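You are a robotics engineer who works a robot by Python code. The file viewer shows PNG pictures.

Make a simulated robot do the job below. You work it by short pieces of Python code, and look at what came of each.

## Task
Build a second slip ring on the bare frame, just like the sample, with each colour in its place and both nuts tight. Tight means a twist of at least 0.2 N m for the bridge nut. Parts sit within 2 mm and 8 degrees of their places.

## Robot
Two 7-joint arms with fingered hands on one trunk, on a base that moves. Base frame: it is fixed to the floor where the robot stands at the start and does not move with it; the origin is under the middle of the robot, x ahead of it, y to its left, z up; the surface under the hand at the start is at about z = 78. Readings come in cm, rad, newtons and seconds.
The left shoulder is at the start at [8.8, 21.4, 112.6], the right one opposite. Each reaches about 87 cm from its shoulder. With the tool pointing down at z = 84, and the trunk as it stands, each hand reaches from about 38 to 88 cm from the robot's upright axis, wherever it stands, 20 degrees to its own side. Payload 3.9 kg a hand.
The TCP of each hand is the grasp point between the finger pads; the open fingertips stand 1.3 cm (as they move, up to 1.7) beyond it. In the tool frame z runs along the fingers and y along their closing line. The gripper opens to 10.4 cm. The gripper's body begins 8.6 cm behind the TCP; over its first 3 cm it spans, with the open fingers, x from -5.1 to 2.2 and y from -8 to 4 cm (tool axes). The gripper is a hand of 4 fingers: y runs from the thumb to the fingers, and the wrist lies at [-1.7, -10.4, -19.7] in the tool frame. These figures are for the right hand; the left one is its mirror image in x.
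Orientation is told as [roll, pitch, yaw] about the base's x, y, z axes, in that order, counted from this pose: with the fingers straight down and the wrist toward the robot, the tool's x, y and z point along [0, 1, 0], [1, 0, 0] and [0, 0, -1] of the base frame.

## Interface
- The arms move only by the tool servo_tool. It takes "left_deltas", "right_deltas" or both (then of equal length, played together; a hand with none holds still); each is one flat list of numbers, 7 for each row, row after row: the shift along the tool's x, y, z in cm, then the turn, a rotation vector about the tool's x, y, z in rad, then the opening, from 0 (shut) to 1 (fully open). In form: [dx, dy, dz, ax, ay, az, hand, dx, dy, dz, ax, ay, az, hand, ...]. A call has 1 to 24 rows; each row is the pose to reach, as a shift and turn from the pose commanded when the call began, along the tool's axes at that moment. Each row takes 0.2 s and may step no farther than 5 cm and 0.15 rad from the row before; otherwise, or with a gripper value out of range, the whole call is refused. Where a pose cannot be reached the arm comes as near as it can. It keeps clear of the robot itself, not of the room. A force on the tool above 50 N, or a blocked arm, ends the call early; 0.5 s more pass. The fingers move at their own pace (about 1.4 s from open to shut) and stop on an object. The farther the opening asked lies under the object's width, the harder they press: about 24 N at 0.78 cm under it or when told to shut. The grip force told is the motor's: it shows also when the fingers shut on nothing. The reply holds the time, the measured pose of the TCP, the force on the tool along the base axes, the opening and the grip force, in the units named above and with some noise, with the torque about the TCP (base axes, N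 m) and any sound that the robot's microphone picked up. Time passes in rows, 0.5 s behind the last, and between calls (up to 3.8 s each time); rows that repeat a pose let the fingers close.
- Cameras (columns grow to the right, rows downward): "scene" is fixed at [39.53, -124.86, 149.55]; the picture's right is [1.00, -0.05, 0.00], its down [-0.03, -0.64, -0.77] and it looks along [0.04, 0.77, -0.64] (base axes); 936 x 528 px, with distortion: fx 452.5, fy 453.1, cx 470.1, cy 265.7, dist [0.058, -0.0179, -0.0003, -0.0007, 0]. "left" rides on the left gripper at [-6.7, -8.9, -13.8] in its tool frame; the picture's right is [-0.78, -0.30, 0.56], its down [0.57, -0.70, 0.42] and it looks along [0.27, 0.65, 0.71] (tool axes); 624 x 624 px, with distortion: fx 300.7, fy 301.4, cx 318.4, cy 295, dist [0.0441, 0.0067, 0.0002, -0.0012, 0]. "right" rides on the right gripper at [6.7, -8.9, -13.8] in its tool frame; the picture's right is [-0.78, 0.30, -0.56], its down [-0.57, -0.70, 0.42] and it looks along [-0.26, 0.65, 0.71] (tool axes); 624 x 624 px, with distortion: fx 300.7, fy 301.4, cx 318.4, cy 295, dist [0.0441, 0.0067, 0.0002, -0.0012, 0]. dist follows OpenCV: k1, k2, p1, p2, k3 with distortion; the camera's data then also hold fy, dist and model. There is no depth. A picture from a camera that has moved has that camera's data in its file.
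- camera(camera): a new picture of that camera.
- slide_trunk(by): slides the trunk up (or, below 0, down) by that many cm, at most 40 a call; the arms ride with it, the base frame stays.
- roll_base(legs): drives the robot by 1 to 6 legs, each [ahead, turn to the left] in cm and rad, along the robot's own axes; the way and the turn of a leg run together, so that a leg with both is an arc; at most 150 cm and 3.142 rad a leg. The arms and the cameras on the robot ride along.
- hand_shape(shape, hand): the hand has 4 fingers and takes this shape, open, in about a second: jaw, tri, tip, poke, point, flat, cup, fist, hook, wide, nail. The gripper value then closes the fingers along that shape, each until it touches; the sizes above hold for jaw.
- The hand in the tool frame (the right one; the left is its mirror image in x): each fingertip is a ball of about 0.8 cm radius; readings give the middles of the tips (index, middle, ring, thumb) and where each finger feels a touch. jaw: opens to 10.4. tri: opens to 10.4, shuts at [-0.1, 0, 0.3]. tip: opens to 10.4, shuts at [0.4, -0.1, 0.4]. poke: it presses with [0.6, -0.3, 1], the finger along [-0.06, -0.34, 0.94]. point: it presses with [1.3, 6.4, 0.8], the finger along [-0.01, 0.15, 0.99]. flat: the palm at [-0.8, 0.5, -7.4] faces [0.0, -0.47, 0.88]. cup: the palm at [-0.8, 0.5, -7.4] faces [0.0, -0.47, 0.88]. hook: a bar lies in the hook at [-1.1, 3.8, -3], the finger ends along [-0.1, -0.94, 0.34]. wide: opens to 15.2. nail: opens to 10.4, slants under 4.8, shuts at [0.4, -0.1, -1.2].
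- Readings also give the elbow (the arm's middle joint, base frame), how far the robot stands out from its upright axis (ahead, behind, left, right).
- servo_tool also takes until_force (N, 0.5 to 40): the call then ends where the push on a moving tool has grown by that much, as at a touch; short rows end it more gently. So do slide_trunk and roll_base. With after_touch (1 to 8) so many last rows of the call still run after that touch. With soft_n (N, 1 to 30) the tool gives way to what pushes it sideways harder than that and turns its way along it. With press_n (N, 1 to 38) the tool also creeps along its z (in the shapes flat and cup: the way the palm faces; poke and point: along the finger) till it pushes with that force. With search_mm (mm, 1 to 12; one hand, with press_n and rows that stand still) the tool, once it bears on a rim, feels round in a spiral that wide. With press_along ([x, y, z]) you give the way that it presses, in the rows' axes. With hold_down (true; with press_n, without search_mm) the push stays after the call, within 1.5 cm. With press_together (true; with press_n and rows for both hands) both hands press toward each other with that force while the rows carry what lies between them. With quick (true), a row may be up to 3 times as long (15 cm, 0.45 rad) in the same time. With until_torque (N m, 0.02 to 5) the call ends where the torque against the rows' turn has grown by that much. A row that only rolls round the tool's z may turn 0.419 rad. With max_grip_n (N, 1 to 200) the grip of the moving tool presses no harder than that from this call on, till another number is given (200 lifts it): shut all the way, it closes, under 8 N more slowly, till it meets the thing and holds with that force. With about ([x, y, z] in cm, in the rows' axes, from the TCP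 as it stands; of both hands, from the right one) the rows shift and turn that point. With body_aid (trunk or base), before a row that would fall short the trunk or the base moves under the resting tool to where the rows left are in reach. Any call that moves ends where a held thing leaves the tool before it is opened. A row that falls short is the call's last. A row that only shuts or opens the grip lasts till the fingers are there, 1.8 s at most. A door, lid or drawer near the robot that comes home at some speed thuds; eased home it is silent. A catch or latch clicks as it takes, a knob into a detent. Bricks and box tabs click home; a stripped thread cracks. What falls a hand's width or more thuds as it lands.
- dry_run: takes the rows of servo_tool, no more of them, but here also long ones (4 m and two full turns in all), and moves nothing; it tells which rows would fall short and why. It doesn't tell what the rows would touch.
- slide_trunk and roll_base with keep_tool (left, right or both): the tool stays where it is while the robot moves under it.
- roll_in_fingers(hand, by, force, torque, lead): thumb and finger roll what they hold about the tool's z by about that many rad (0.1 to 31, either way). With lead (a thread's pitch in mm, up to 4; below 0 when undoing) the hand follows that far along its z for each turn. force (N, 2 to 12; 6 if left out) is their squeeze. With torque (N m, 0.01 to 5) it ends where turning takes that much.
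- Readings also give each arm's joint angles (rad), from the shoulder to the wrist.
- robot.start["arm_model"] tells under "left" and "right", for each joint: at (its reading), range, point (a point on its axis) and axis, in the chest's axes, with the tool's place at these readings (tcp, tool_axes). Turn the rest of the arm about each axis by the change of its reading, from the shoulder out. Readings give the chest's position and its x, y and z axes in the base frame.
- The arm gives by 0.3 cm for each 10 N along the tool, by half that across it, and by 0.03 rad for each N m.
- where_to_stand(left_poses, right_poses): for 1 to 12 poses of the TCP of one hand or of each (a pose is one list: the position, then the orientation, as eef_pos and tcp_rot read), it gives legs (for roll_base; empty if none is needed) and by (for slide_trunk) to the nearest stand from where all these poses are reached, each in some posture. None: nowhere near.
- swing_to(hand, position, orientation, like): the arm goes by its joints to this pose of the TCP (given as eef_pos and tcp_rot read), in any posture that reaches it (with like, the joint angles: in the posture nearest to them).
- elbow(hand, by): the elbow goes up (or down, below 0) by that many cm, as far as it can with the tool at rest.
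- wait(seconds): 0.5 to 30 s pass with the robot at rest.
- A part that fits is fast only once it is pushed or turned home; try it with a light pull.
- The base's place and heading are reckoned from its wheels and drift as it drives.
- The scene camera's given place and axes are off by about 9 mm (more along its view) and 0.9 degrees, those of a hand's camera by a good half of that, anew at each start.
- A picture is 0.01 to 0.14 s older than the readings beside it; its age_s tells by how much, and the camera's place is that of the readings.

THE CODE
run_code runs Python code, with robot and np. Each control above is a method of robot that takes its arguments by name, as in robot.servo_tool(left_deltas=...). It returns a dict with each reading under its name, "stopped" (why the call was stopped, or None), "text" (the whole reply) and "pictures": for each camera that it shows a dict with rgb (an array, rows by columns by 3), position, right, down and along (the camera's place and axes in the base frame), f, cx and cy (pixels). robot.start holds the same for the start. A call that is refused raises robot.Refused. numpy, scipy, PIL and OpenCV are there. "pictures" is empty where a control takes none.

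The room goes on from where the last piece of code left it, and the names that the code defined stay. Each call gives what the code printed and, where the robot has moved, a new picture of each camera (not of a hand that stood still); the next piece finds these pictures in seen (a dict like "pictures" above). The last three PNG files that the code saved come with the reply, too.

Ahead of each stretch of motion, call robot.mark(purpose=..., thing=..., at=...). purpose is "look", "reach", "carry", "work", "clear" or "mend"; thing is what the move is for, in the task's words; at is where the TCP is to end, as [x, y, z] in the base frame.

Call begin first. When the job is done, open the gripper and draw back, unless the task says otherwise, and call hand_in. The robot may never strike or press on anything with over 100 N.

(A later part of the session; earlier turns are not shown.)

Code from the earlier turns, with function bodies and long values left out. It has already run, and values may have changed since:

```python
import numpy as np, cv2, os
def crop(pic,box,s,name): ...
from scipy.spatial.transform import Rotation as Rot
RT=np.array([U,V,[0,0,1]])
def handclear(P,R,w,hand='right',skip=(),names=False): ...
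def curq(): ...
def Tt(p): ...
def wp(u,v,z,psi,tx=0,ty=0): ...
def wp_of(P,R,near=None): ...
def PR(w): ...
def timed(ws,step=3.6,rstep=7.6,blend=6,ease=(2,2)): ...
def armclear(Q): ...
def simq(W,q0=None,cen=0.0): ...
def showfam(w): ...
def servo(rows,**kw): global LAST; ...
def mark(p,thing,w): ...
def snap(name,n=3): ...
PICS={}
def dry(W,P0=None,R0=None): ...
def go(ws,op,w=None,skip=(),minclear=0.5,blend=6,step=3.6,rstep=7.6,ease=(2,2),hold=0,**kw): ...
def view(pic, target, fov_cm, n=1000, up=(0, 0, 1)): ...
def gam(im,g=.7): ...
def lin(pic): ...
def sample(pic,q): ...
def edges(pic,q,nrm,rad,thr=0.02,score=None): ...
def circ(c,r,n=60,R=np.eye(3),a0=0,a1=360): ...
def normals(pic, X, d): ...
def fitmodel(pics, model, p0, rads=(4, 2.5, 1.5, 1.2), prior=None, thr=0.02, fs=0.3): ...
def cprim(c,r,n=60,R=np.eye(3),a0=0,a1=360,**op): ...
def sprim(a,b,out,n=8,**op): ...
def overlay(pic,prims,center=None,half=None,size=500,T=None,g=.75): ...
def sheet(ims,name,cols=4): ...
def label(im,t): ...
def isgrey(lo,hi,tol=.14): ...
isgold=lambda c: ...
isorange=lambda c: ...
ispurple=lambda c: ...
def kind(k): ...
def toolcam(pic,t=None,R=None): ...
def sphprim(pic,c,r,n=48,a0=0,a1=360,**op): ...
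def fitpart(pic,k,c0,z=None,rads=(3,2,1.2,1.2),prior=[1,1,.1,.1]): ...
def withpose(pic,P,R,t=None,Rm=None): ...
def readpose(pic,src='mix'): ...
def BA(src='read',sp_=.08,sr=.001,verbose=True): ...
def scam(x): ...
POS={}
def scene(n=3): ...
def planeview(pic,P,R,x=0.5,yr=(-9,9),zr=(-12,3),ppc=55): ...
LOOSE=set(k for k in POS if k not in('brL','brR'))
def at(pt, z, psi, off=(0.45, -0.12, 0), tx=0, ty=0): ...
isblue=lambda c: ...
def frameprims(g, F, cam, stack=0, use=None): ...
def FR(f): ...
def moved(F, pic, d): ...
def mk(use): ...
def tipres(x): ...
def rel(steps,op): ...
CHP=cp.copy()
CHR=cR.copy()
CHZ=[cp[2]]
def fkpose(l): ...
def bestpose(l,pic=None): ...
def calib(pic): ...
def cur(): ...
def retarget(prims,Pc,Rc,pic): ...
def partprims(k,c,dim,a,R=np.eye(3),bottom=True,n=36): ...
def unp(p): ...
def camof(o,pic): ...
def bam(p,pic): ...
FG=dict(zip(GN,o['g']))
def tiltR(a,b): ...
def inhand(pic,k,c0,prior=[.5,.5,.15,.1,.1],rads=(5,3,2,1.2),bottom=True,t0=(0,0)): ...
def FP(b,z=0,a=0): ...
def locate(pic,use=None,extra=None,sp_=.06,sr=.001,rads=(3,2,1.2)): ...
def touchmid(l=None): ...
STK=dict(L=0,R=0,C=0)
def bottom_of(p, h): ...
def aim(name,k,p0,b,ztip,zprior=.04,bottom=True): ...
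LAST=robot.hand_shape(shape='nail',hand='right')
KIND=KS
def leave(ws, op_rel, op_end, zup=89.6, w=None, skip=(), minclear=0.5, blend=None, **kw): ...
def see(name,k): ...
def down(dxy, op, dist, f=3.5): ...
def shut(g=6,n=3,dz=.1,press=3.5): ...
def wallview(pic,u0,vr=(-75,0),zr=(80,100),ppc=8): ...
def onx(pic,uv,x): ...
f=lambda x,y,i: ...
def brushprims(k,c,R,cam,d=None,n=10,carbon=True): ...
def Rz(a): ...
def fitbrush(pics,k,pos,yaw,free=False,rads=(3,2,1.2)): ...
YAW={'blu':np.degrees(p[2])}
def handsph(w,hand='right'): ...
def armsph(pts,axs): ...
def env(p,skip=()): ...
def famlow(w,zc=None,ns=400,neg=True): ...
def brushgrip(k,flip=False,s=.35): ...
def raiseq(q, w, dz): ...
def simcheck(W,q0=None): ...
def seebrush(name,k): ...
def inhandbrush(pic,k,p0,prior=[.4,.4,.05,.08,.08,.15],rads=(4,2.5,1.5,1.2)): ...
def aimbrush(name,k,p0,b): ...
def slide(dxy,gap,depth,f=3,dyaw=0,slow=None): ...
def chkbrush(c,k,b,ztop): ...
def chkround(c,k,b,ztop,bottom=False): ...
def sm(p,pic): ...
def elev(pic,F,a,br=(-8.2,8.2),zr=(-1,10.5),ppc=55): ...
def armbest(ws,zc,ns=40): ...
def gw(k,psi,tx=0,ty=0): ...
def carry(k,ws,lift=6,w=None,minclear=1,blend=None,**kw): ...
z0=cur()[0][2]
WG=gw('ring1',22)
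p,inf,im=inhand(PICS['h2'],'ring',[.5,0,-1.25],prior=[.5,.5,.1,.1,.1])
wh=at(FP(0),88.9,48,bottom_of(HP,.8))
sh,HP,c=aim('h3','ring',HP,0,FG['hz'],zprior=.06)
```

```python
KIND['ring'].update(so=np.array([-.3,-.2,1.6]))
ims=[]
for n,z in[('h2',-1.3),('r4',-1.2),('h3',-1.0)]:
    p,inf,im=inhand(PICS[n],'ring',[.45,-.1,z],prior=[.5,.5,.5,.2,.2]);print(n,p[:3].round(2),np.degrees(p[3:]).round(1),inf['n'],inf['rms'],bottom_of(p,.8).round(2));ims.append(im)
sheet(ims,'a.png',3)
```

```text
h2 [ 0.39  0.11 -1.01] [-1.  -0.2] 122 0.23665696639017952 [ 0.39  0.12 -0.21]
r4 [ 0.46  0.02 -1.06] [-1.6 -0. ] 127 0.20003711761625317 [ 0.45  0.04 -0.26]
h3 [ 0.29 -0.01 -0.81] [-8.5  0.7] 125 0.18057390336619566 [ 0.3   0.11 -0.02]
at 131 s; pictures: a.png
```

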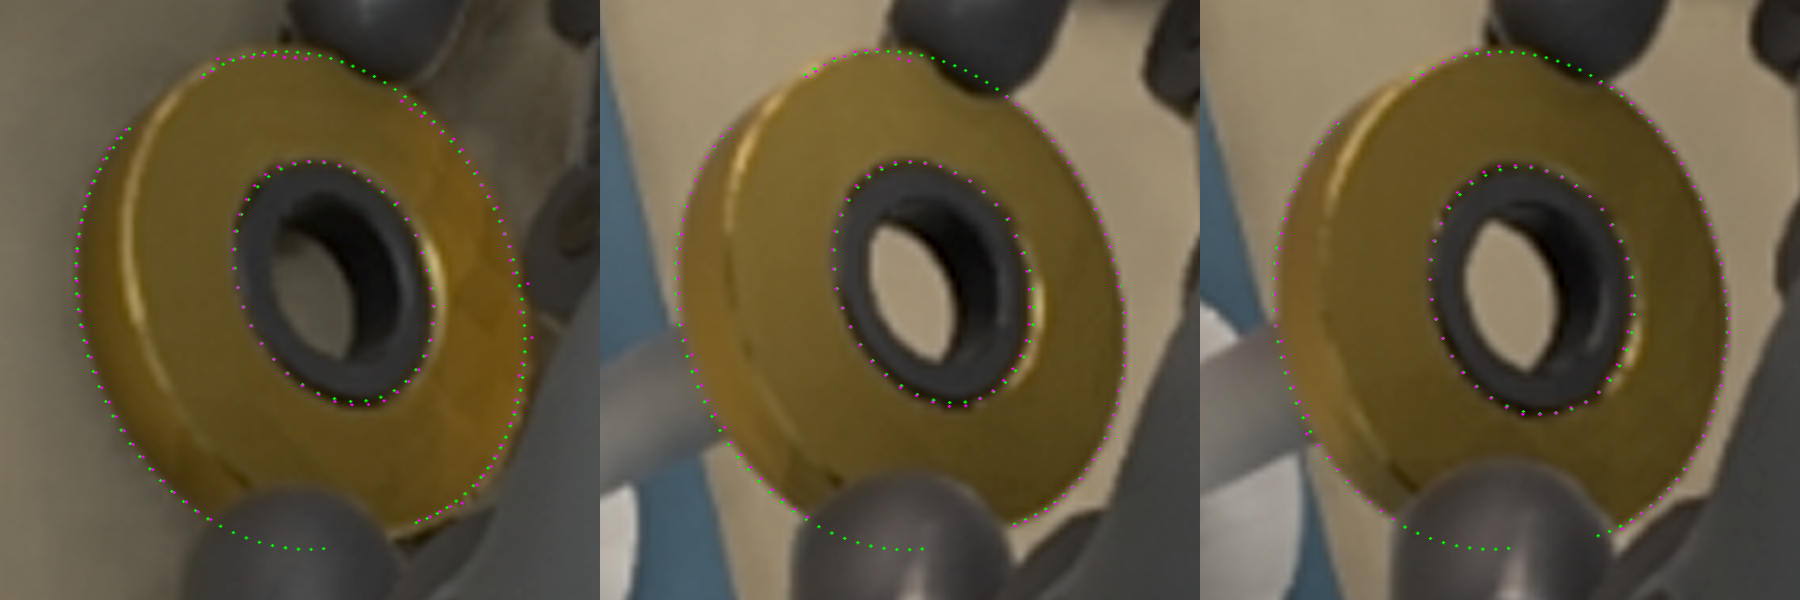

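```python
def slide2(c,mid,tip,rot,h,depth,f=3,slow=.5):
    # mid: part's middle (tool frame); tip: post tip (tool frame); rot: turn of the tool (rotvec, tool axes)
    dn=c['R'].T@np.array([0,0,-1.]);Rr=Rot.from_rotvec(rot).as_matrix();mid=np.array(mid,float);tip=np.array(tip,float)
    gap=(tip-mid)@dn-h/2;base=tip-dn*((tip-mid)@dn)-Rr@mid
    dz=[min(.2,gap/3)]+list(np.arange(gap-.15,.35,-.45)[::-1])+[gap+.15,gap+.45,gap+.85];z=dz[-1]
    dz+=list(np.linspace(z,depth,int(np.ceil((depth-z)/slow))+1)[1:])
    print('gap',round(gap,2),'shift',base.round(2))
    return servo(rel([np.r_[base+dn*z,rot] for z in dz],0),until_force=f)
z0=cur()[0][2]
r=slide2(c,[.375,-.06,-.55],[.58,-.03,.69],np.radians([6,0,0]),.8,5.0);snap('h4');print(z0-cur()[0][2])
crop(PICS['h4'],(200,250,420,500),3,'a.png')
```

```text
gap 0.84 shift [ 0.21 -0.02  0.  ]
t 134.3 wp [ 50.17 -45.46  83.37  47.96   5.9    0.06] F [-0.6, -1.1, -0.3] T [0.0, -0.01, 0.05] open 3.42 grip 4.9 stopped None
   q [-1.059, 0.038, 0.775, 2.276, 1.115, -1.112, -0.698] elbow [ 11. -53. 109.] chestz 124.61 tips [[0.89, 2.28, -1.22], [-1.16, -0.2, -5.64], [-3.0, -0.49, -6.26], [-0.02, -2.7, -1.27]]
   extra {'right_touch': [[0.87, 1.86, -0.94], [-0.27, -0.26, -3.9], None, [-0.19, -1.97, -0.41]], "right joints allow a turn about the tool's z of": [0.175, -3.491]}
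4.950241918167052
at 134 s; pictures: scene, right, a.png
```

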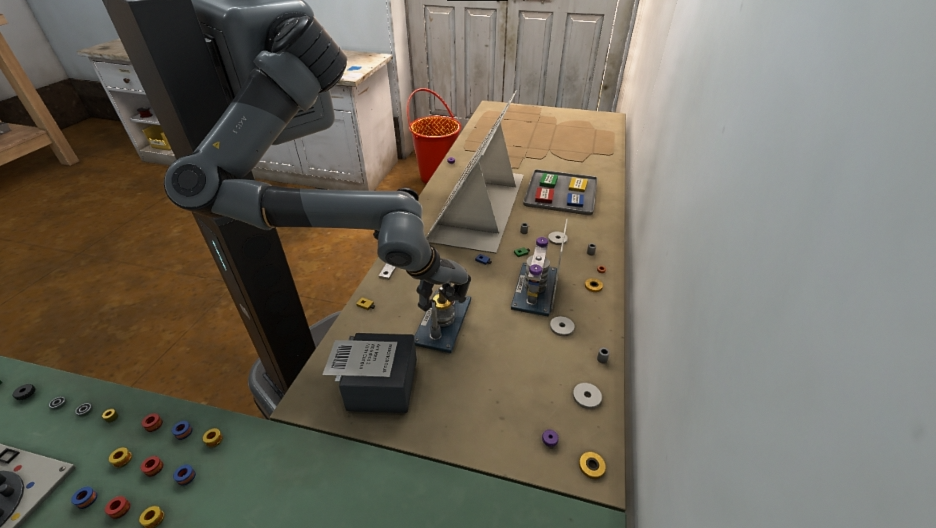

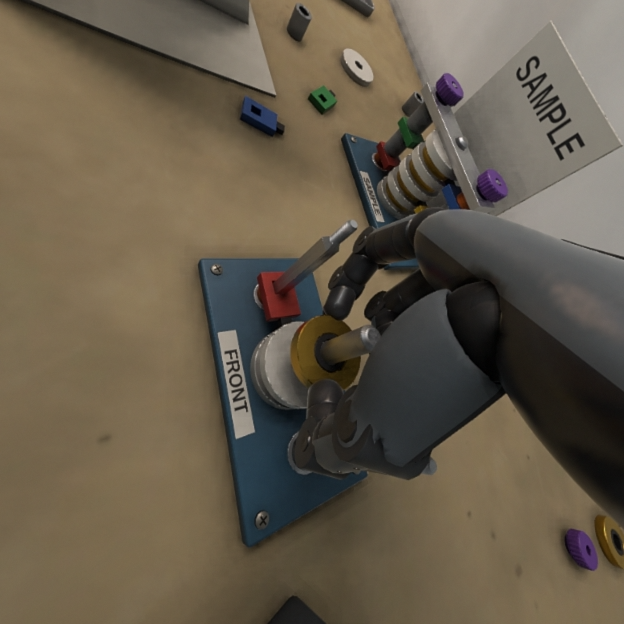

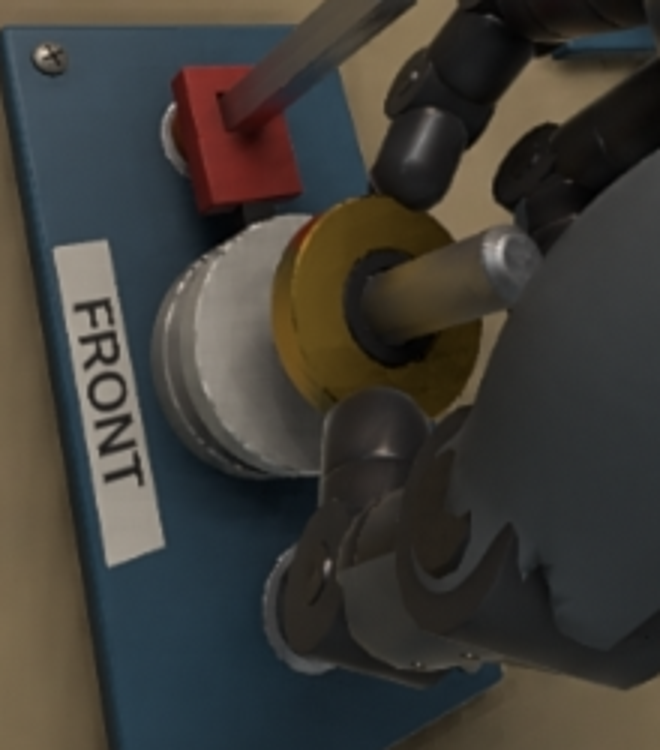

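```python
STK['C']=3.2
WG=gw('yel',YAW['yel']+90-14)
mark('reach','yellow brush',WG)
leave([wp(43,-47.5,90.5,68),wp(33,-45,86.5,68),WG+[0,0,2.4,0,0,0]],.44,.31,skip=['table','yel'],minclear=1,blend=[4,4])
t_=seebrush('i1','yel')
```

```text
rows 12 clear (np.float64(2.4), 'frame') right hand would fall short: row 6, 7, 8, 9, 10, 11, 12 (row 6: the arm would meet the robot's body; short by 0.4 cm and 0.017 rad; another posture of the arm reaches the last pose; with body_aid the robot looks for a place from which the rows are in reach) arm (6.8, 'printer', False, array([-1.12, -0.37,  0.84,  2.25,  1.35, -1.38, -1.44]))
Traceback (most recent call last):
  File "code79", line 5, in <module>
    leave([wp(43,-47.5,90.5,68),wp(33,-45,86.5,68),WG+[0,0,2.4,0,0,0]],.44,.31,skip=['table','yel'],minclear=1,blend=[4,4])
    ~~~~~^^^^^^^^^^^^^^^^^^^^^^^^^^^^^^^^^^^^^^^^^^^^^^^^^^^^^^^^^^^^^^^^^^^^^^^^^^^^^^^^^^^^^^^^^^^^^^^^^^^^^^^^^^^^^^^^^^
AssertionError
at 134 s; pictures: scene
```

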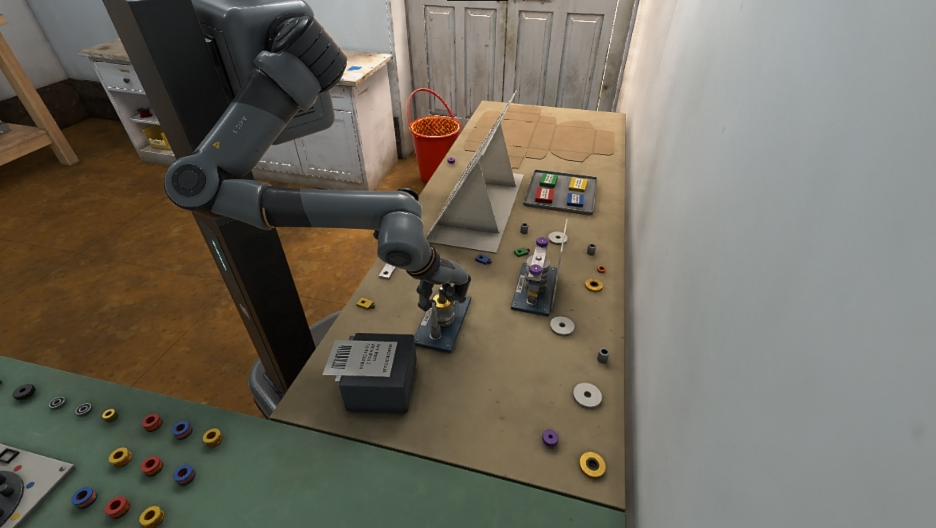

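```python
def simz(W,zc,q0=None,cen=.045):
    global LAST
    keep=LAST;LAST=dict(keep);LAST['chest position']=[CHP[0],CHP[1],zc]
    try:
        Q,ok=simq(W,q0,cen);cl,nm,sc,el=armclear(Q)
    finally: LAST=keep
    return Q,ok,cl,nm,sc,el
def report(W,zc,q0=None):
    Q,ok,cl,nm,sc,el=simz(W,zc,q0);i=cl.argmin()
    print('  z',zc,'ok',ok.all(),'arm',cl[i].round(1),nm[i],'self',sc.min().round(1),'end',Q[-1].round(2),'elb',el[-1].round(0),'j1min',Q[:,0].min().round(2),'j2min',Q[:,1].min().round(2),'j4max',Q[:,3].max().round(2),'j6',Q[:,5].min().round(2),Q[:,5].max().round(2));return Q
w0=wp_of(*cur());up=w0.copy();up[2]=90.6
WY=gw('yel',YAW['yel']+90-14)
pathY=timed([w0,up,wp(43,-47.5,90.5,68),wp(33,-45,86.5,68),WY+[0,0,2.4,0,0,0],WY,WY+[0,0,8,0,0,0],wp(40,-47,91,110),at(FP(-5),89.2,165),at(FP(-5),85,165)],blend=3)
for zc in[124.6,130,135,140,145]:
    q=curq()
    for z in np.linspace(124.6,zc,6): q=simz([w0],z,q)[0][-1]
    report(pathY,zc,q)
for w in [WY,at(POS['bridge'],77.6,-14),at(POS['bridge'],77.6,166)]: showfam(w)
```

```text
z 124.6 ok False arm 6.5 printer self -5.6 end [-0.98  0.65  0.73  1.93  1.51 -1.92 -2.36] elb [ 27. -59. 113.] j1min -1.12 j2min -0.37 j4max 2.48 j6 -1.98 -1.18
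  z 130 ok False arm 7.0 printer self -5.8 end [-0.86  0.59  0.64  1.81  1.36 -1.89 -2.44] elb [ 27. -57. 115.] j1min -1.12 j2min -0.37 j4max 2.35 j6 -1.96 -1.09
  z 135 ok False arm 8.5 printer self -5.9 end [-0.8   0.6   0.53  1.67  1.3  -1.8  -2.5 ] elb [ 28. -56. 119.] j1min -1.12 j2min -0.37 j4max 2.23 j6 -1.86 -1.01
  z 140 ok True arm 8.7 printer self -6.1 end [-0.72  0.62  0.42  1.5   1.28 -1.68 -2.56] elb [ 30. -54. 122.] j1min -1.12 j2min -0.37 j4max 2.08 j6 -1.74 -0.93
  z 145 ok True arm 8.7 printer self -3.9 end [-0.61  0.66  0.28  1.29  1.3  -1.56 -2.63] elb [ 32. -52. 126.] j1min -1.1 j2min -0.23 j4max 1.91 j6 -1.61 -0.84
[ 32.02458777 -44.75772919  77.56        64.55672371   0.           0.        ]
    [ 0.26  1.56 -2.47  1.92 -1.48 -1.3   2.77] arm 4.0 printer self 18.0 elb [ 50. -45. 122.]
    [ 0.32  1.6  -2.46  2.3   1.77  1.29 -0.73] arm 7.0 printer self 15.0 elb [ 50. -45. 123.]
    [-0.24  1.67 -1.86  1.94 -1.59 -1.14  2.76] arm 4.0 printer self 18.0 elb [ 48. -49. 125.]
    [-0.27  1.71 -1.8   2.32  1.71  1.12 -0.76] arm 7.0 printer self 15.0 elb [ 48. -49. 126.]
    [-0.78  1.67 -1.25  1.94 -1.66 -1.02  2.77] arm 4.0 printer self 18.0 elb [ 46. -52. 127.]
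    [-0.84  1.71 -1.18  2.32  1.7   1.02 -0.77] arm 7.0 printer self 15.0 elb [ 46. -51. 128.]
    [ 2.87  2.18  1.33  1.78 -1.59 -1.13  2.81] arm 5.0 printer self 17.0 elb [ 47. -48. 126.]
    [ 2.87  2.15  1.36  2.17  1.72  1.12 -0.72] arm 7.0 printer self 15.0 elb [ 47. -48. 127.]
    [ 2.26  2.2   2.    1.79 -1.76 -1.    2.82] arm 5.0 printer self 17.0 elb [ 44. -51. 128.]
    [ 2.22  2.16  2.01  2.17  1.6   1.   -0.73] arm 7.0 printer self 15.0 elb [ 45. -51. 129.]
[ 32.41529596 -29.6393351   77.6        -14.           0.           0.        ]
    [ 1.17  0.56 -2.47  2.3  -2.47  1.58  0.56] arm 4.0 sign self 1.0 elb [ 47. -13. 115.]
    [-0.18  1.26 -1.58  2.4  -0.36 -1.77  2.9 ] arm 15.0 table self 1.0 elb [ 46. -48. 113.]
    [-0.82  0.97 -0.93  2.32 -0.65 -1.58  2.46] arm 15.0 table self 1.0 elb [ 33. -57. 113.]
[ 32.4001547  -28.70800769  77.6        166.           0.           0.        ]
    [ 0.96  1.71 -2.45  2.17 -0.49  0.29  0.38] arm 6.0 sign self 18.0 elb [ 52. -41. 129.]
    [ 0.42  1.76 -1.83  2.14 -0.75  0.37  0.63] arm 5.0 frame self 18.0 elb [ 51. -44. 128.]
    [-0.12  1.74 -1.21  2.11 -0.9   0.46  0.78] arm 4.0 frame self 18.0 elb [ 50. -46. 127.]
    [-0.64  1.59 -0.58  2.06 -1.14  0.62  0.96] arm 4.0 frame self 18.0 elb [ 47. -50. 124.]
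    [-0.78  1.58 -0.36  2.41  1.57 -0.64 -1.62] arm 6.0 sign self 15.0 elb [ 46. -51. 125.]
    [-0.95  0.92 -0.05  2.39  1.28 -1.23 -1.71] arm 6.0 sign self 14.0 elb [ 32. -58. 115.]
    [-0.91  0.94 -0.01  2.02 -1.68  1.2   1.08] arm 4.0 frame self 14.0 elb [ 34. -58. 115.]
    [-0.89  0.29  0.08  2.37  0.96 -1.74 -1.92] arm 6.0 sign self 7.0 elb [ 18. -53. 106.]
    [-0.83  0.14  0.36  2.07 -2.24  1.84  0.8 ] arm 4.0 frame self 5.0 elb [ 16. -50. 104.]
    [ 2.87  2.14  2.07  1.97 -0.96  0.5   0.75] arm 4.0 frame self 17.0 elb [ 48. -46. 127.]
    [ 2.87  2.09  2.18  2.32  1.64 -0.47 -1.7 ] arm 6.0 sign self 15.0 elb [ 49. -46. 128.]
at 134 s; pictures: none, as the robot has not moved
```

```python
def dryz(ws,dz,n=24,blend=3):
    w0=wp_of(*cur(),ws[0][3]);D=timed([w0]+[w-[0,0,dz,0,0,0] for w in ws],step=1,rstep=3,blend=blend,ease=(0,0))
    W=D[np.linspace(0,len(D)-1,n+1).round().astype(int)[1:]]
    return dry(W)[:230]
for dz in[10,14,17,20,23]:
    print(dz,dryz([wp(36,-45.5,92,65),WY+[0,0,5,0,0,0],WY,WY+[0,0,8,0,0,0],wp(40,-47,91,110),at(FP(-5),89.2,165),at(FP(-5),85,165)],dz))
```

```text
10 right hand would fall short: row 2, 3, 4, 5, 6, 7, 8, 9, 10, 11, 12, 13, 14, 15 (row 2: the arm would meet the robot's body; short by 1.7 cm and 0.035 rad; another posture of the arm reaches the last pose; with body_aid the robot 
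14 right hand would fall short: row 2, 3, 4, 5, 6, 7, 8, 9, 10, 11, 12, 13, 14, 15 (row 2: the arm would meet the robot's body; short by 0.9 cm and 0.017 rad; another posture of the arm reaches the last pose; with body_aid the robot 
17 right hand would fall short: row 3, 4, 5, 6, 7, 8, 9, 10, 11, 12, 13, 14 (row 3: the arm would meet the robot's body; short by 2.7 cm and 0.052 rad; another posture of the arm reaches the last pose; with body_aid the robot looks f
20 right hand would fall short: row 3, 4, 5, 6, 7, 8, 9, 10, 11, 12, 13, 14 (row 3: the arm would meet the robot's body; short by 0.9 cm and 0.017 rad; another posture of the arm reaches the last pose; with body_aid the robot looks f
23 right hand would fall short: row 4, 5, 6, 7, 8, 9, 10 (row 4: the arm would meet the robot's body; short by 0.6 cm and 0.017 rad; another posture of the arm reaches the last pose; with body_aid the robot looks for a place from whi
at 134 s; pictures: scene
```

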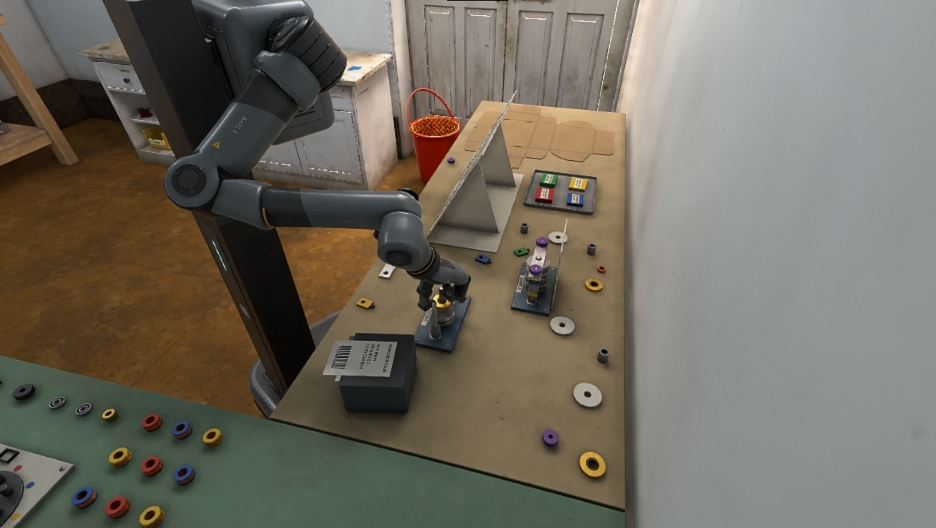

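```python
HD=np.r_[RT@CHR[:,0]];print(HD)
def dryb(ws,d,dz=0,n=24,blend=3):
    w0=wp_of(*cur(),ws[0][3]);D=timed([w0]+[w+np.r_[HD*d,0,0,0]-[0,0,dz,0,0,0] for w in ws],step=1,rstep=3,blend=blend,ease=(0,0))
    W=D[np.linspace(0,len(D)-1,n+1).round().astype(int)[1:]]
    Q,ok=simq(W,None,.045)
    return dry(W)[:150],Q.min(0).round(2),Q.max(0).round(2)
for d,dz in[(10,0),(14,0),(18,0),(22,0),(10,8),(14,8),(18,8)]:
    print(d,dz,*dryb([wp(36,-47,90,65),WY+[0,0,5,0,0,0],WY,WY+[0,0,8,0,0,0],wp(40,-47,91,110),at(FP(-5),89.2,165),at(FP(-5),85,165)],d,dz))
```

```text
[ 0.51582151  0.85669608 -0.00003661]
10 0 right hand would fall short: row 3, 4, 5, 6, 7, 8, 9, 10, 11, 12, 13, 14 (row 3: the arm would meet the robot's body; short by 2.1 cm and 0.052 rad; a [-1.12 -0.37  0.53  1.86  0.99 -1.95 -2.17] [-0.77  0.8   0.9   2.48  1.68 -1.15 -0.78]
14 0 right hand would fall short: row 3, 4, 5, 6, 7, 8, 9, 10, 11, 12, 13, 14 (row 3: joint 1, 4 at its end (1 is at the shoulder); short by 0.7 cm and 0.0 [-1.12 -0.37  0.4   1.81  0.89 -1.89 -2.11] [-0.7   0.91  0.83  2.48  1.72 -1.12 -0.74]
18 0 right hand would fall short: row 3, 4, 5, 6, 7, 8, 10, 11, 12, 13, 14, 15 (row 3: joint 1, 4 at its end (1 is at the shoulder); short by 0.7 cm and 0. [-1.12 -0.17  0.26  1.74  0.78 -1.82 -2.07] [-0.61  1.02  0.76  2.48  1.77 -0.98 -0.7 ]
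22 0 right hand would fall short: row 4, 5, 6, 7, 8, 11, 12, 13, 14, 15 (row 4: joint 1, 4 at its end (1 is at the shoulder); short by 2.1 cm and 0.035 rad [-1.12  0.    0.13  1.65  0.64 -1.74 -2.05] [-0.5   1.16  0.73  2.48  1.85 -0.8  -0.41]
10 8 right hand would fall short: row 3, 4, 5, 6, 7, 8, 9, 10, 11, 12, 13 (row 3: the arm would meet the robot's body; short by 1.7 cm and 0.052 rad; anoth [-1.12 -0.37  0.45  1.67  1.02 -1.86 -2.29] [-0.64  0.74  0.73  2.43  1.49 -1.01 -0.83]
14 8 right hand would fall short: row 5, 6, 7, 8, 9, 10, 11 (row 5: the arm would meet the robot's body; short by 2.6 cm and 0.017 rad; another posture of  [-1.12 -0.26  0.33  1.62  0.91 -1.81 -2.23] [-0.56  0.83  0.7   2.45  1.53 -0.92 -0.78]
18 8 every row is in reach [-1.06 -0.21  0.28  1.55  0.78 -1.8  -2.19] [-0.45  0.88  0.7   2.44  1.56 -0.88 -0.74]
at 134 s; pictures: scene
```

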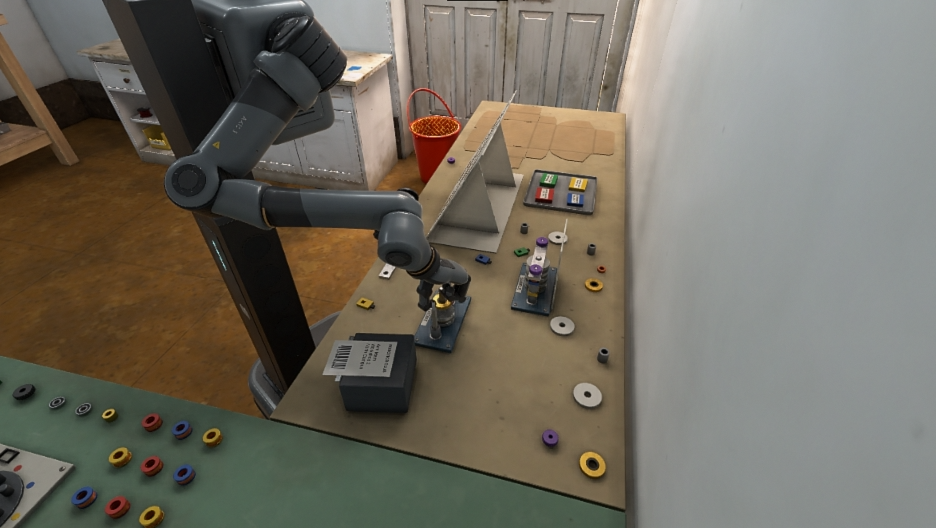

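```python
import inspect
from PIL import Image
s=robot.camera(camera='scene')['pictures']['scene']; r=robot.camera(camera='right')['pictures']['right']
Image.fromarray(s['rgb']).resize((1872,1056),Image.LANCZOS).save('s.png'); Image.fromarray(r['rgb']).resize((1000,1000),Image.LANCZOS).save('r.png')
print(wp_of(*cur()))
print({k:np.round(v,2) for k,v in POS.items()}); print(LOOSE); print(YAW); print(STK); print(FG)
print(CHP,CHR,CHZ)
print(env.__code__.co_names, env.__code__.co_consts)
```

```text
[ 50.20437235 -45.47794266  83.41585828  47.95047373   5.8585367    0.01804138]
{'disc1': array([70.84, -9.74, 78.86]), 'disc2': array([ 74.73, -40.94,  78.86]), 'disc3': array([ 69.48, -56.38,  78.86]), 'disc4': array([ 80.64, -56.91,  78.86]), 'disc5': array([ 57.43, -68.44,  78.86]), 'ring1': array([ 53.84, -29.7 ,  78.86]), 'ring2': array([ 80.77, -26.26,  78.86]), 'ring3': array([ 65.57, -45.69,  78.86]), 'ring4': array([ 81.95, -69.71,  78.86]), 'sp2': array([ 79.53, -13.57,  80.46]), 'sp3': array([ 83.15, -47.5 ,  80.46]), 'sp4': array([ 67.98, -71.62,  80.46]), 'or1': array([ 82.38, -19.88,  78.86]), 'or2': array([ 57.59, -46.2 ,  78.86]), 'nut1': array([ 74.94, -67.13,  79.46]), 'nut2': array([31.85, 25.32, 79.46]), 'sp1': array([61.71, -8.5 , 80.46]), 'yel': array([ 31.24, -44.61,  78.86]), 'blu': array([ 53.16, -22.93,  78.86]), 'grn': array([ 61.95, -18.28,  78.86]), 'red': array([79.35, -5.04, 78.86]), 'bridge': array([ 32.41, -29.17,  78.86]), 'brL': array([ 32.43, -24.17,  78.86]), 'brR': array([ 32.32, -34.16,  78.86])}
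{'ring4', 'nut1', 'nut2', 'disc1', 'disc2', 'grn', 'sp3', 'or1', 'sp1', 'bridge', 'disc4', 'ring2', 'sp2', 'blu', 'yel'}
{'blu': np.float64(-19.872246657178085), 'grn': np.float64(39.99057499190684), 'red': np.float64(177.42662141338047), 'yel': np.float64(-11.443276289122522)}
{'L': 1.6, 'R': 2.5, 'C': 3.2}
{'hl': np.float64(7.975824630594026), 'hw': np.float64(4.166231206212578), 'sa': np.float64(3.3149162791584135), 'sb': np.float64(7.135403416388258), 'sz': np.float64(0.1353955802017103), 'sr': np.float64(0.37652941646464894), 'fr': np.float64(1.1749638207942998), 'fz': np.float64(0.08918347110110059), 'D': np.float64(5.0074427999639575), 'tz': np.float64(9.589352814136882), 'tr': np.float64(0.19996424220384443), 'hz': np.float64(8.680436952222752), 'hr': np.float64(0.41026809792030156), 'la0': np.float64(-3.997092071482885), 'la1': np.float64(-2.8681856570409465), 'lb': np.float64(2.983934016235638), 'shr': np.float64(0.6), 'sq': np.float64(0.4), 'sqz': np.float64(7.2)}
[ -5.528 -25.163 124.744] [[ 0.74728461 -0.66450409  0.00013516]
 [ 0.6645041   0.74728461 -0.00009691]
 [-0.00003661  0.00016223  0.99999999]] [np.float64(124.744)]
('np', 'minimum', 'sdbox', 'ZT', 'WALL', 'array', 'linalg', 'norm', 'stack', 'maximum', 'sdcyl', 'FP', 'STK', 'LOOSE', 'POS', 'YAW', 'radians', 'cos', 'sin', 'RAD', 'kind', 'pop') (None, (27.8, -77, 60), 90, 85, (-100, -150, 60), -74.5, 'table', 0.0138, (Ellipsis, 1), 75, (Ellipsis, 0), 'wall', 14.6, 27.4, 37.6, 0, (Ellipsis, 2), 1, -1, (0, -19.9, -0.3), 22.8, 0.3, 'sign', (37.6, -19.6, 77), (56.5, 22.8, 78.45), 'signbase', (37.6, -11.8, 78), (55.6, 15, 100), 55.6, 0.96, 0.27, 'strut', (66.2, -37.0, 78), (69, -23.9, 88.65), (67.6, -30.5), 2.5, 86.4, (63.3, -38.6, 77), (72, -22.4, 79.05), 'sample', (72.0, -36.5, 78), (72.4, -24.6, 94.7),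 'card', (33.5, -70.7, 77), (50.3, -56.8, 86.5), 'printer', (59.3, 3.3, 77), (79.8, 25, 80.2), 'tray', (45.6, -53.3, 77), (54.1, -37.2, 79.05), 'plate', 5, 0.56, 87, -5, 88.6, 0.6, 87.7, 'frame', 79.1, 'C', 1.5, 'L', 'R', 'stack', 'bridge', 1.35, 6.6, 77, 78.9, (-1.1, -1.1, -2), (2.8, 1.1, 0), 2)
at 134 s; pictures: s.png, r.png
```

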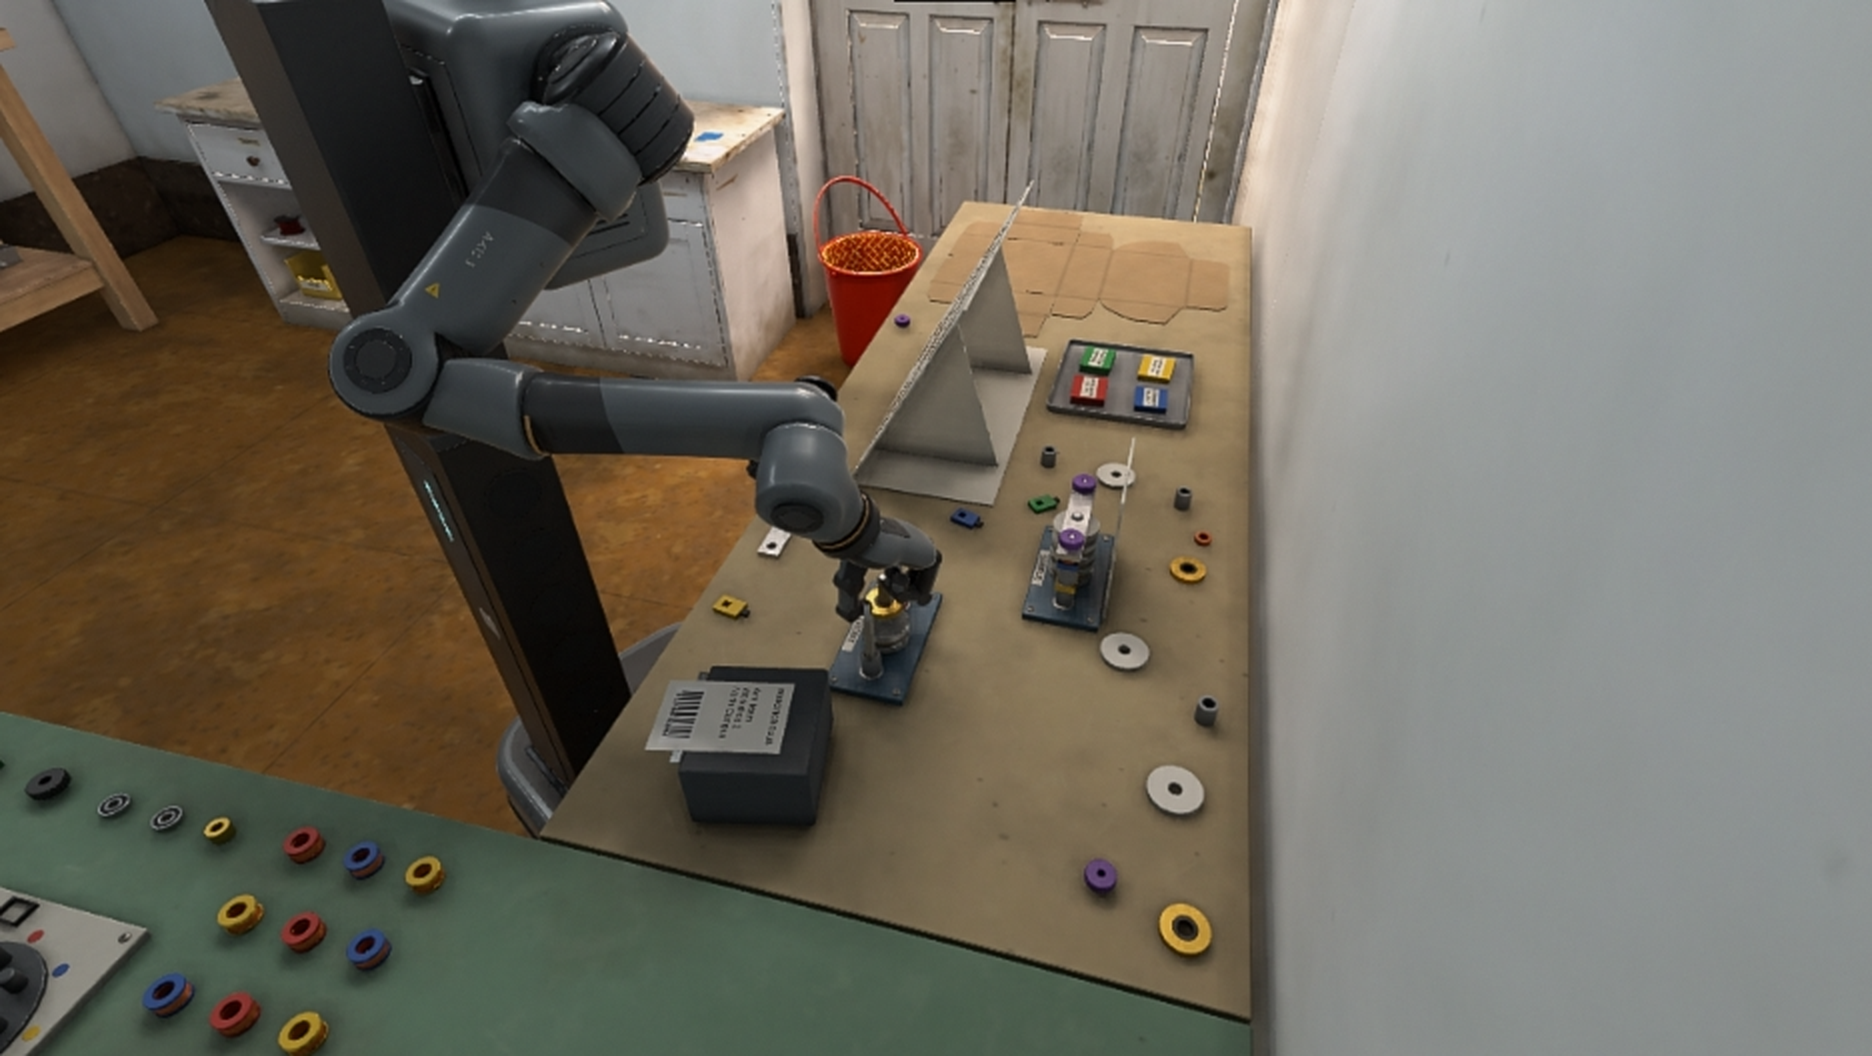

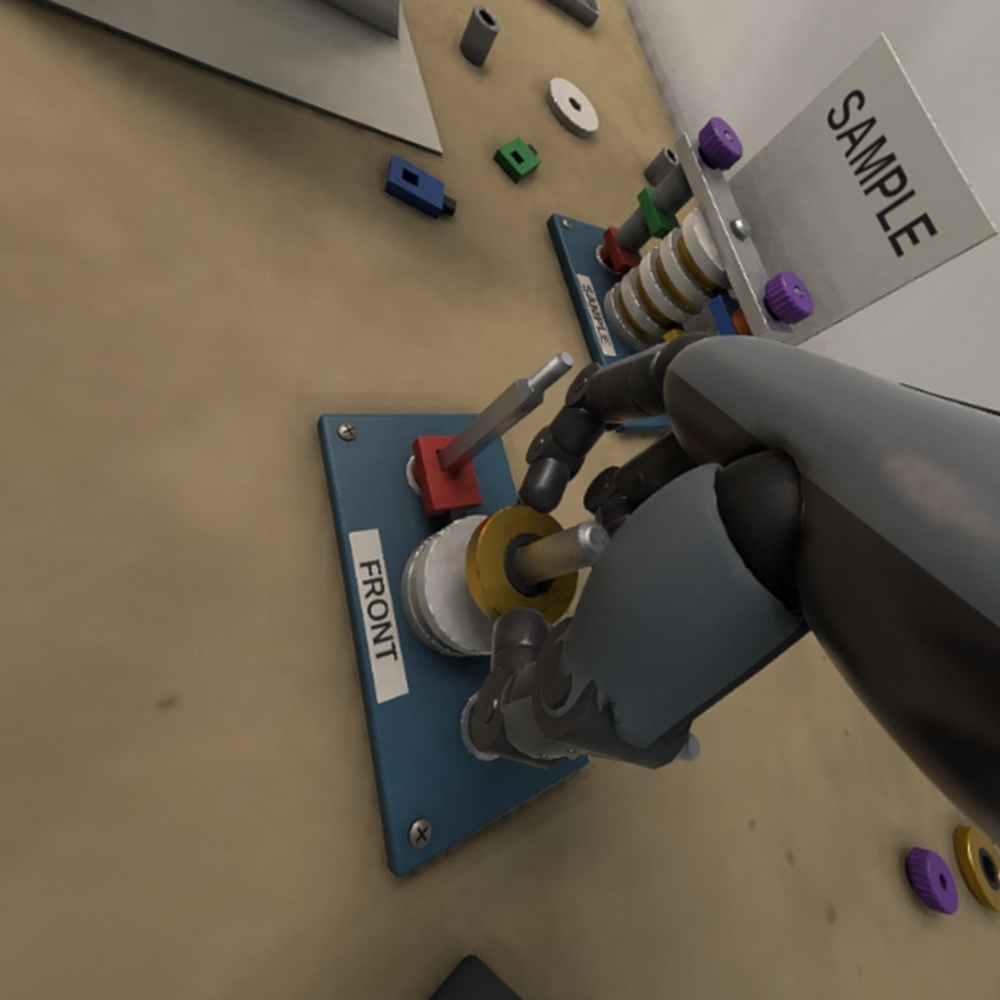

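```python
w0=wp_of(*cur())
for dz in [0,2,4,6,8]:
    w=w0.copy(); w[2]+=dz
    print(dz,handclear(*PR(w),4.6,names=True))
for d in [4,8,12,18]:
    w=w0.copy(); w[2]+=8; w[:2]-=d*np.array(HD[:2])
    print(d,handclear(*PR(w),4.6,names=True))
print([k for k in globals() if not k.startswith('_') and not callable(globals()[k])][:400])
import dis
dis.dis(dryb)
```

```text
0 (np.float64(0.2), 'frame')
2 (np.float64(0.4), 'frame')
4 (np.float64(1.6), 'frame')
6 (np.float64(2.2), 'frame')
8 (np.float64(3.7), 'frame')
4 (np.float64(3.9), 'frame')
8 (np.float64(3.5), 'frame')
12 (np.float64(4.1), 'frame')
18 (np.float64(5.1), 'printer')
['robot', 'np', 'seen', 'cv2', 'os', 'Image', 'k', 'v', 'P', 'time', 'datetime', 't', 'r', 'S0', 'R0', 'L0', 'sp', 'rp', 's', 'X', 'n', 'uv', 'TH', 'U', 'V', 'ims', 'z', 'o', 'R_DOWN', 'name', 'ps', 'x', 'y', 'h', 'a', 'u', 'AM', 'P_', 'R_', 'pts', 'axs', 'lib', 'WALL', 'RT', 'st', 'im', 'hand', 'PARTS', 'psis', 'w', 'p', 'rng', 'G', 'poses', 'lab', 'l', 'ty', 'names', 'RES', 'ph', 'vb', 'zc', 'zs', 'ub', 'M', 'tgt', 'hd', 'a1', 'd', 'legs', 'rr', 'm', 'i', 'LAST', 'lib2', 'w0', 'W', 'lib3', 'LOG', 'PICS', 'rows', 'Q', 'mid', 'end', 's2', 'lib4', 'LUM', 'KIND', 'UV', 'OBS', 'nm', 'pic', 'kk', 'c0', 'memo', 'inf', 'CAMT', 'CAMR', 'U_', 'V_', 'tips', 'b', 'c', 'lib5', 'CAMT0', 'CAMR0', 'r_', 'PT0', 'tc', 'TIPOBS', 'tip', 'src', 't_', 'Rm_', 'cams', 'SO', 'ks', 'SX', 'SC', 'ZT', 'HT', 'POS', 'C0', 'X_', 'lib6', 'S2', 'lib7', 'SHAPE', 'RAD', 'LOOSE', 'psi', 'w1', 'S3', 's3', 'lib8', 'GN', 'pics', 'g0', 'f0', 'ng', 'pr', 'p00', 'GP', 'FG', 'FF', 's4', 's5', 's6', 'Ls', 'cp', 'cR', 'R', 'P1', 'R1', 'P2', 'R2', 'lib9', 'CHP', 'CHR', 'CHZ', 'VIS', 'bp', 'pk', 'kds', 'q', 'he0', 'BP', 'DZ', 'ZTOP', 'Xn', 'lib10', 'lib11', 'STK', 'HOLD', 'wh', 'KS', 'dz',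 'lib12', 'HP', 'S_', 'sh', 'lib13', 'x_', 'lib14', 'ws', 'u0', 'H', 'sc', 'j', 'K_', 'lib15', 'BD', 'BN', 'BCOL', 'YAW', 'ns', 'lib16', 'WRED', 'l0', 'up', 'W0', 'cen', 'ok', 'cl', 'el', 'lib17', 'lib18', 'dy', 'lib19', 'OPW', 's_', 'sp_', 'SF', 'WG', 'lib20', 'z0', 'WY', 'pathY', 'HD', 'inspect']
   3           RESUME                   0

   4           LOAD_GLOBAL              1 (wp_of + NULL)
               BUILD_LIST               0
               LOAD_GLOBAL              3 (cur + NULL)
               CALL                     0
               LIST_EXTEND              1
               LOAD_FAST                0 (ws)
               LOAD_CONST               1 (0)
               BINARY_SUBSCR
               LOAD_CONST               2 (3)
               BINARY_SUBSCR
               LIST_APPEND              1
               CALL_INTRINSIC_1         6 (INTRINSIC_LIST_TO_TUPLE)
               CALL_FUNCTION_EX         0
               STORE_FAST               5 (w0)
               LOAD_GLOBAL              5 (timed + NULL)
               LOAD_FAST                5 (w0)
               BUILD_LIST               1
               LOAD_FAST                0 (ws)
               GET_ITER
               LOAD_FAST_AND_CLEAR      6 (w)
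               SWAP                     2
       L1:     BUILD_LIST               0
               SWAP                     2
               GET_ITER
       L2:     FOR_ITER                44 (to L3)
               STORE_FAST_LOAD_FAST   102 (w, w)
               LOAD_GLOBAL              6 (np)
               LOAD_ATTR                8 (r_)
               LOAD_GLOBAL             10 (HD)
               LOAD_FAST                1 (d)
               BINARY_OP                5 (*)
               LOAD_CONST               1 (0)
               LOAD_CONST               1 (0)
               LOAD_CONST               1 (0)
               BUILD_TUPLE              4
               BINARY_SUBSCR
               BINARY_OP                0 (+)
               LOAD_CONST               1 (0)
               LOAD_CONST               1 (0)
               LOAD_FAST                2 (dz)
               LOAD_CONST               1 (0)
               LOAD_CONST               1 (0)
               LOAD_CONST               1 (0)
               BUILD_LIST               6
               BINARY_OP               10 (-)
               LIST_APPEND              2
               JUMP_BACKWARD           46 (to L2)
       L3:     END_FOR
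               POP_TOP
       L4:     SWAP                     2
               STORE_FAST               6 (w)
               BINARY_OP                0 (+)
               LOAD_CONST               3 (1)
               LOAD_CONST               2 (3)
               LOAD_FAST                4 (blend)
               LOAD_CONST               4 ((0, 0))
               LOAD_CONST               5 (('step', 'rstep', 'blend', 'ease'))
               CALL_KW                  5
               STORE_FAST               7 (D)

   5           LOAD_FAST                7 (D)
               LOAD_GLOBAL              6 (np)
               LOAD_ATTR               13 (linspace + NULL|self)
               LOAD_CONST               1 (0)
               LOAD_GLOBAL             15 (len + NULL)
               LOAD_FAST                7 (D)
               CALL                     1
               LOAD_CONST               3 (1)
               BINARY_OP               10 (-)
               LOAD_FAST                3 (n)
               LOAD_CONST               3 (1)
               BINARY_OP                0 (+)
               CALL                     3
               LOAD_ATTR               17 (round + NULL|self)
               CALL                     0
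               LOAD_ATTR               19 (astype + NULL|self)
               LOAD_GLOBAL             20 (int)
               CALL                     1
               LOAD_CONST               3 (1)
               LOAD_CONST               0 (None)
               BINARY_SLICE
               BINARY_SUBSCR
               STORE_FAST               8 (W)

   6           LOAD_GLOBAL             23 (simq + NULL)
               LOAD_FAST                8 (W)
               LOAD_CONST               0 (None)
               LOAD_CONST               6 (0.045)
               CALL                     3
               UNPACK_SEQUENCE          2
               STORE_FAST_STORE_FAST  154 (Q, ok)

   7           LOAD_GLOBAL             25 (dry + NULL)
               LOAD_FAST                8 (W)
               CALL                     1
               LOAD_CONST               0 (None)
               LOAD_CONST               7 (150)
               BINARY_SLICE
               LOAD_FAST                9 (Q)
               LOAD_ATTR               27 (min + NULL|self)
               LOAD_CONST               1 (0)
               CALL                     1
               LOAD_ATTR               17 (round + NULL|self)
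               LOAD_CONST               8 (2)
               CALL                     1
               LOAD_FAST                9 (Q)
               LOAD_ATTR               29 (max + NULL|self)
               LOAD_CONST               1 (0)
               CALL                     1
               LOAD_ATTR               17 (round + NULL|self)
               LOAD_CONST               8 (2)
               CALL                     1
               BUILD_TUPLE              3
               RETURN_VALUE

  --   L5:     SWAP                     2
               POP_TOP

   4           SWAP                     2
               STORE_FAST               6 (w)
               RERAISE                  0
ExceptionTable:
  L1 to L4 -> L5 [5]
at 134 s; pictures: none, as the robot has not moved
```

```python
w=wp_of(*cur()); w[2]+=8
mark('clear','brass ring',w)
servo(rel([[0,0,0,0,0,0]],0.44))
r=robot.slide_trunk(by=8); LAST=r; print(r['text'])
```

```text
t 135.4 wp [ 50.17 -45.46  83.41  47.96   5.9    0.06] F [0.4, 0.3, -0.9] T [0.03, 0.01, -0.02] open 4.56 grip 0.0 stopped None
   q [-1.059, 0.038, 0.775, 2.278, 1.114, -1.112, -0.696] elbow [ 11. -53. 109.] chestz 124.61 tips [[1.03, 2.87, -1.15], [-1.16, -0.2, -5.64], [-3.0, -0.49, -6.26], [-0.05, -3.17, -1.36]]
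   extra {'left_mean force': [0.01, -0.03, -0.04], 'right_mean force': [0.43, -0.2, -0.47], 'right_touch': [None, [-0.22, -0.31, -3.89], None, None], "right joints allow a turn about the tool's z of": [0.175, -3.491]}
time: 137.0
left_eef_pos: [44.86, 8.47, 137.44]
left_tcp_rot: [0.0, 0.001, 0.727]
left_contact_force: [-0.6, 0.3, 0.1]
left_wrist_torque: [0.0, 0.01, -0.02]
left_opening: 10.36
left_gripper_force: 0.0
left_shape: jaw
left_fingertips: [[-1.15, 5.89, 0.3], [1.03, 5.93, 0.36], [3.51, 6.01, 0.02], [-0.06, -6.02, 0.14]]
left_joint angles: [2.07, 0.604, -1.395, 1.108, -1.602, 1.442, -2.178]
left_elbow: [4.05, 14.19, 150.89]
right_eef_pos: [34.3, -58.48, 91.26]
right_tcp_rot: [-0.001, 0.103, 0.535]
right_contact_force: [-0.1, -0.9, -1.1]
right_wrist_torque: [0.0, 0.0, -0.04]
right_opening: 4.61
right_gripper_force: 0.2
right_shape: nail
right_fingertips: [[1.03, 3.01, -1.22], [-1.08, -0.28, -4.63], [-3.08, -0.7, -5.44], [-0.05, -3.17, -1.36]]
right_joint angles: [-1.056, 0.033, 0.777, 2.278, 1.112, -1.117, -0.7]
right_elbow: [-5.25, -53.63, 116.9]
trunk travel left (down, up): [-77.8, 16.2]
robot x, y, heading: [-5.34, -25.3, 0.726]
stands out: [67.8, 26.5, 29.8, 56.8]
chest position: [-5.54, -25.0, 132.57]
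chest axes: [[0.7473, 0.6645, -0.0003], [-0.6645, 0.7473, 0.0002], [0.0004, 0.0001, 1.0]]
at 137 s; pictures: scene, right, left
```

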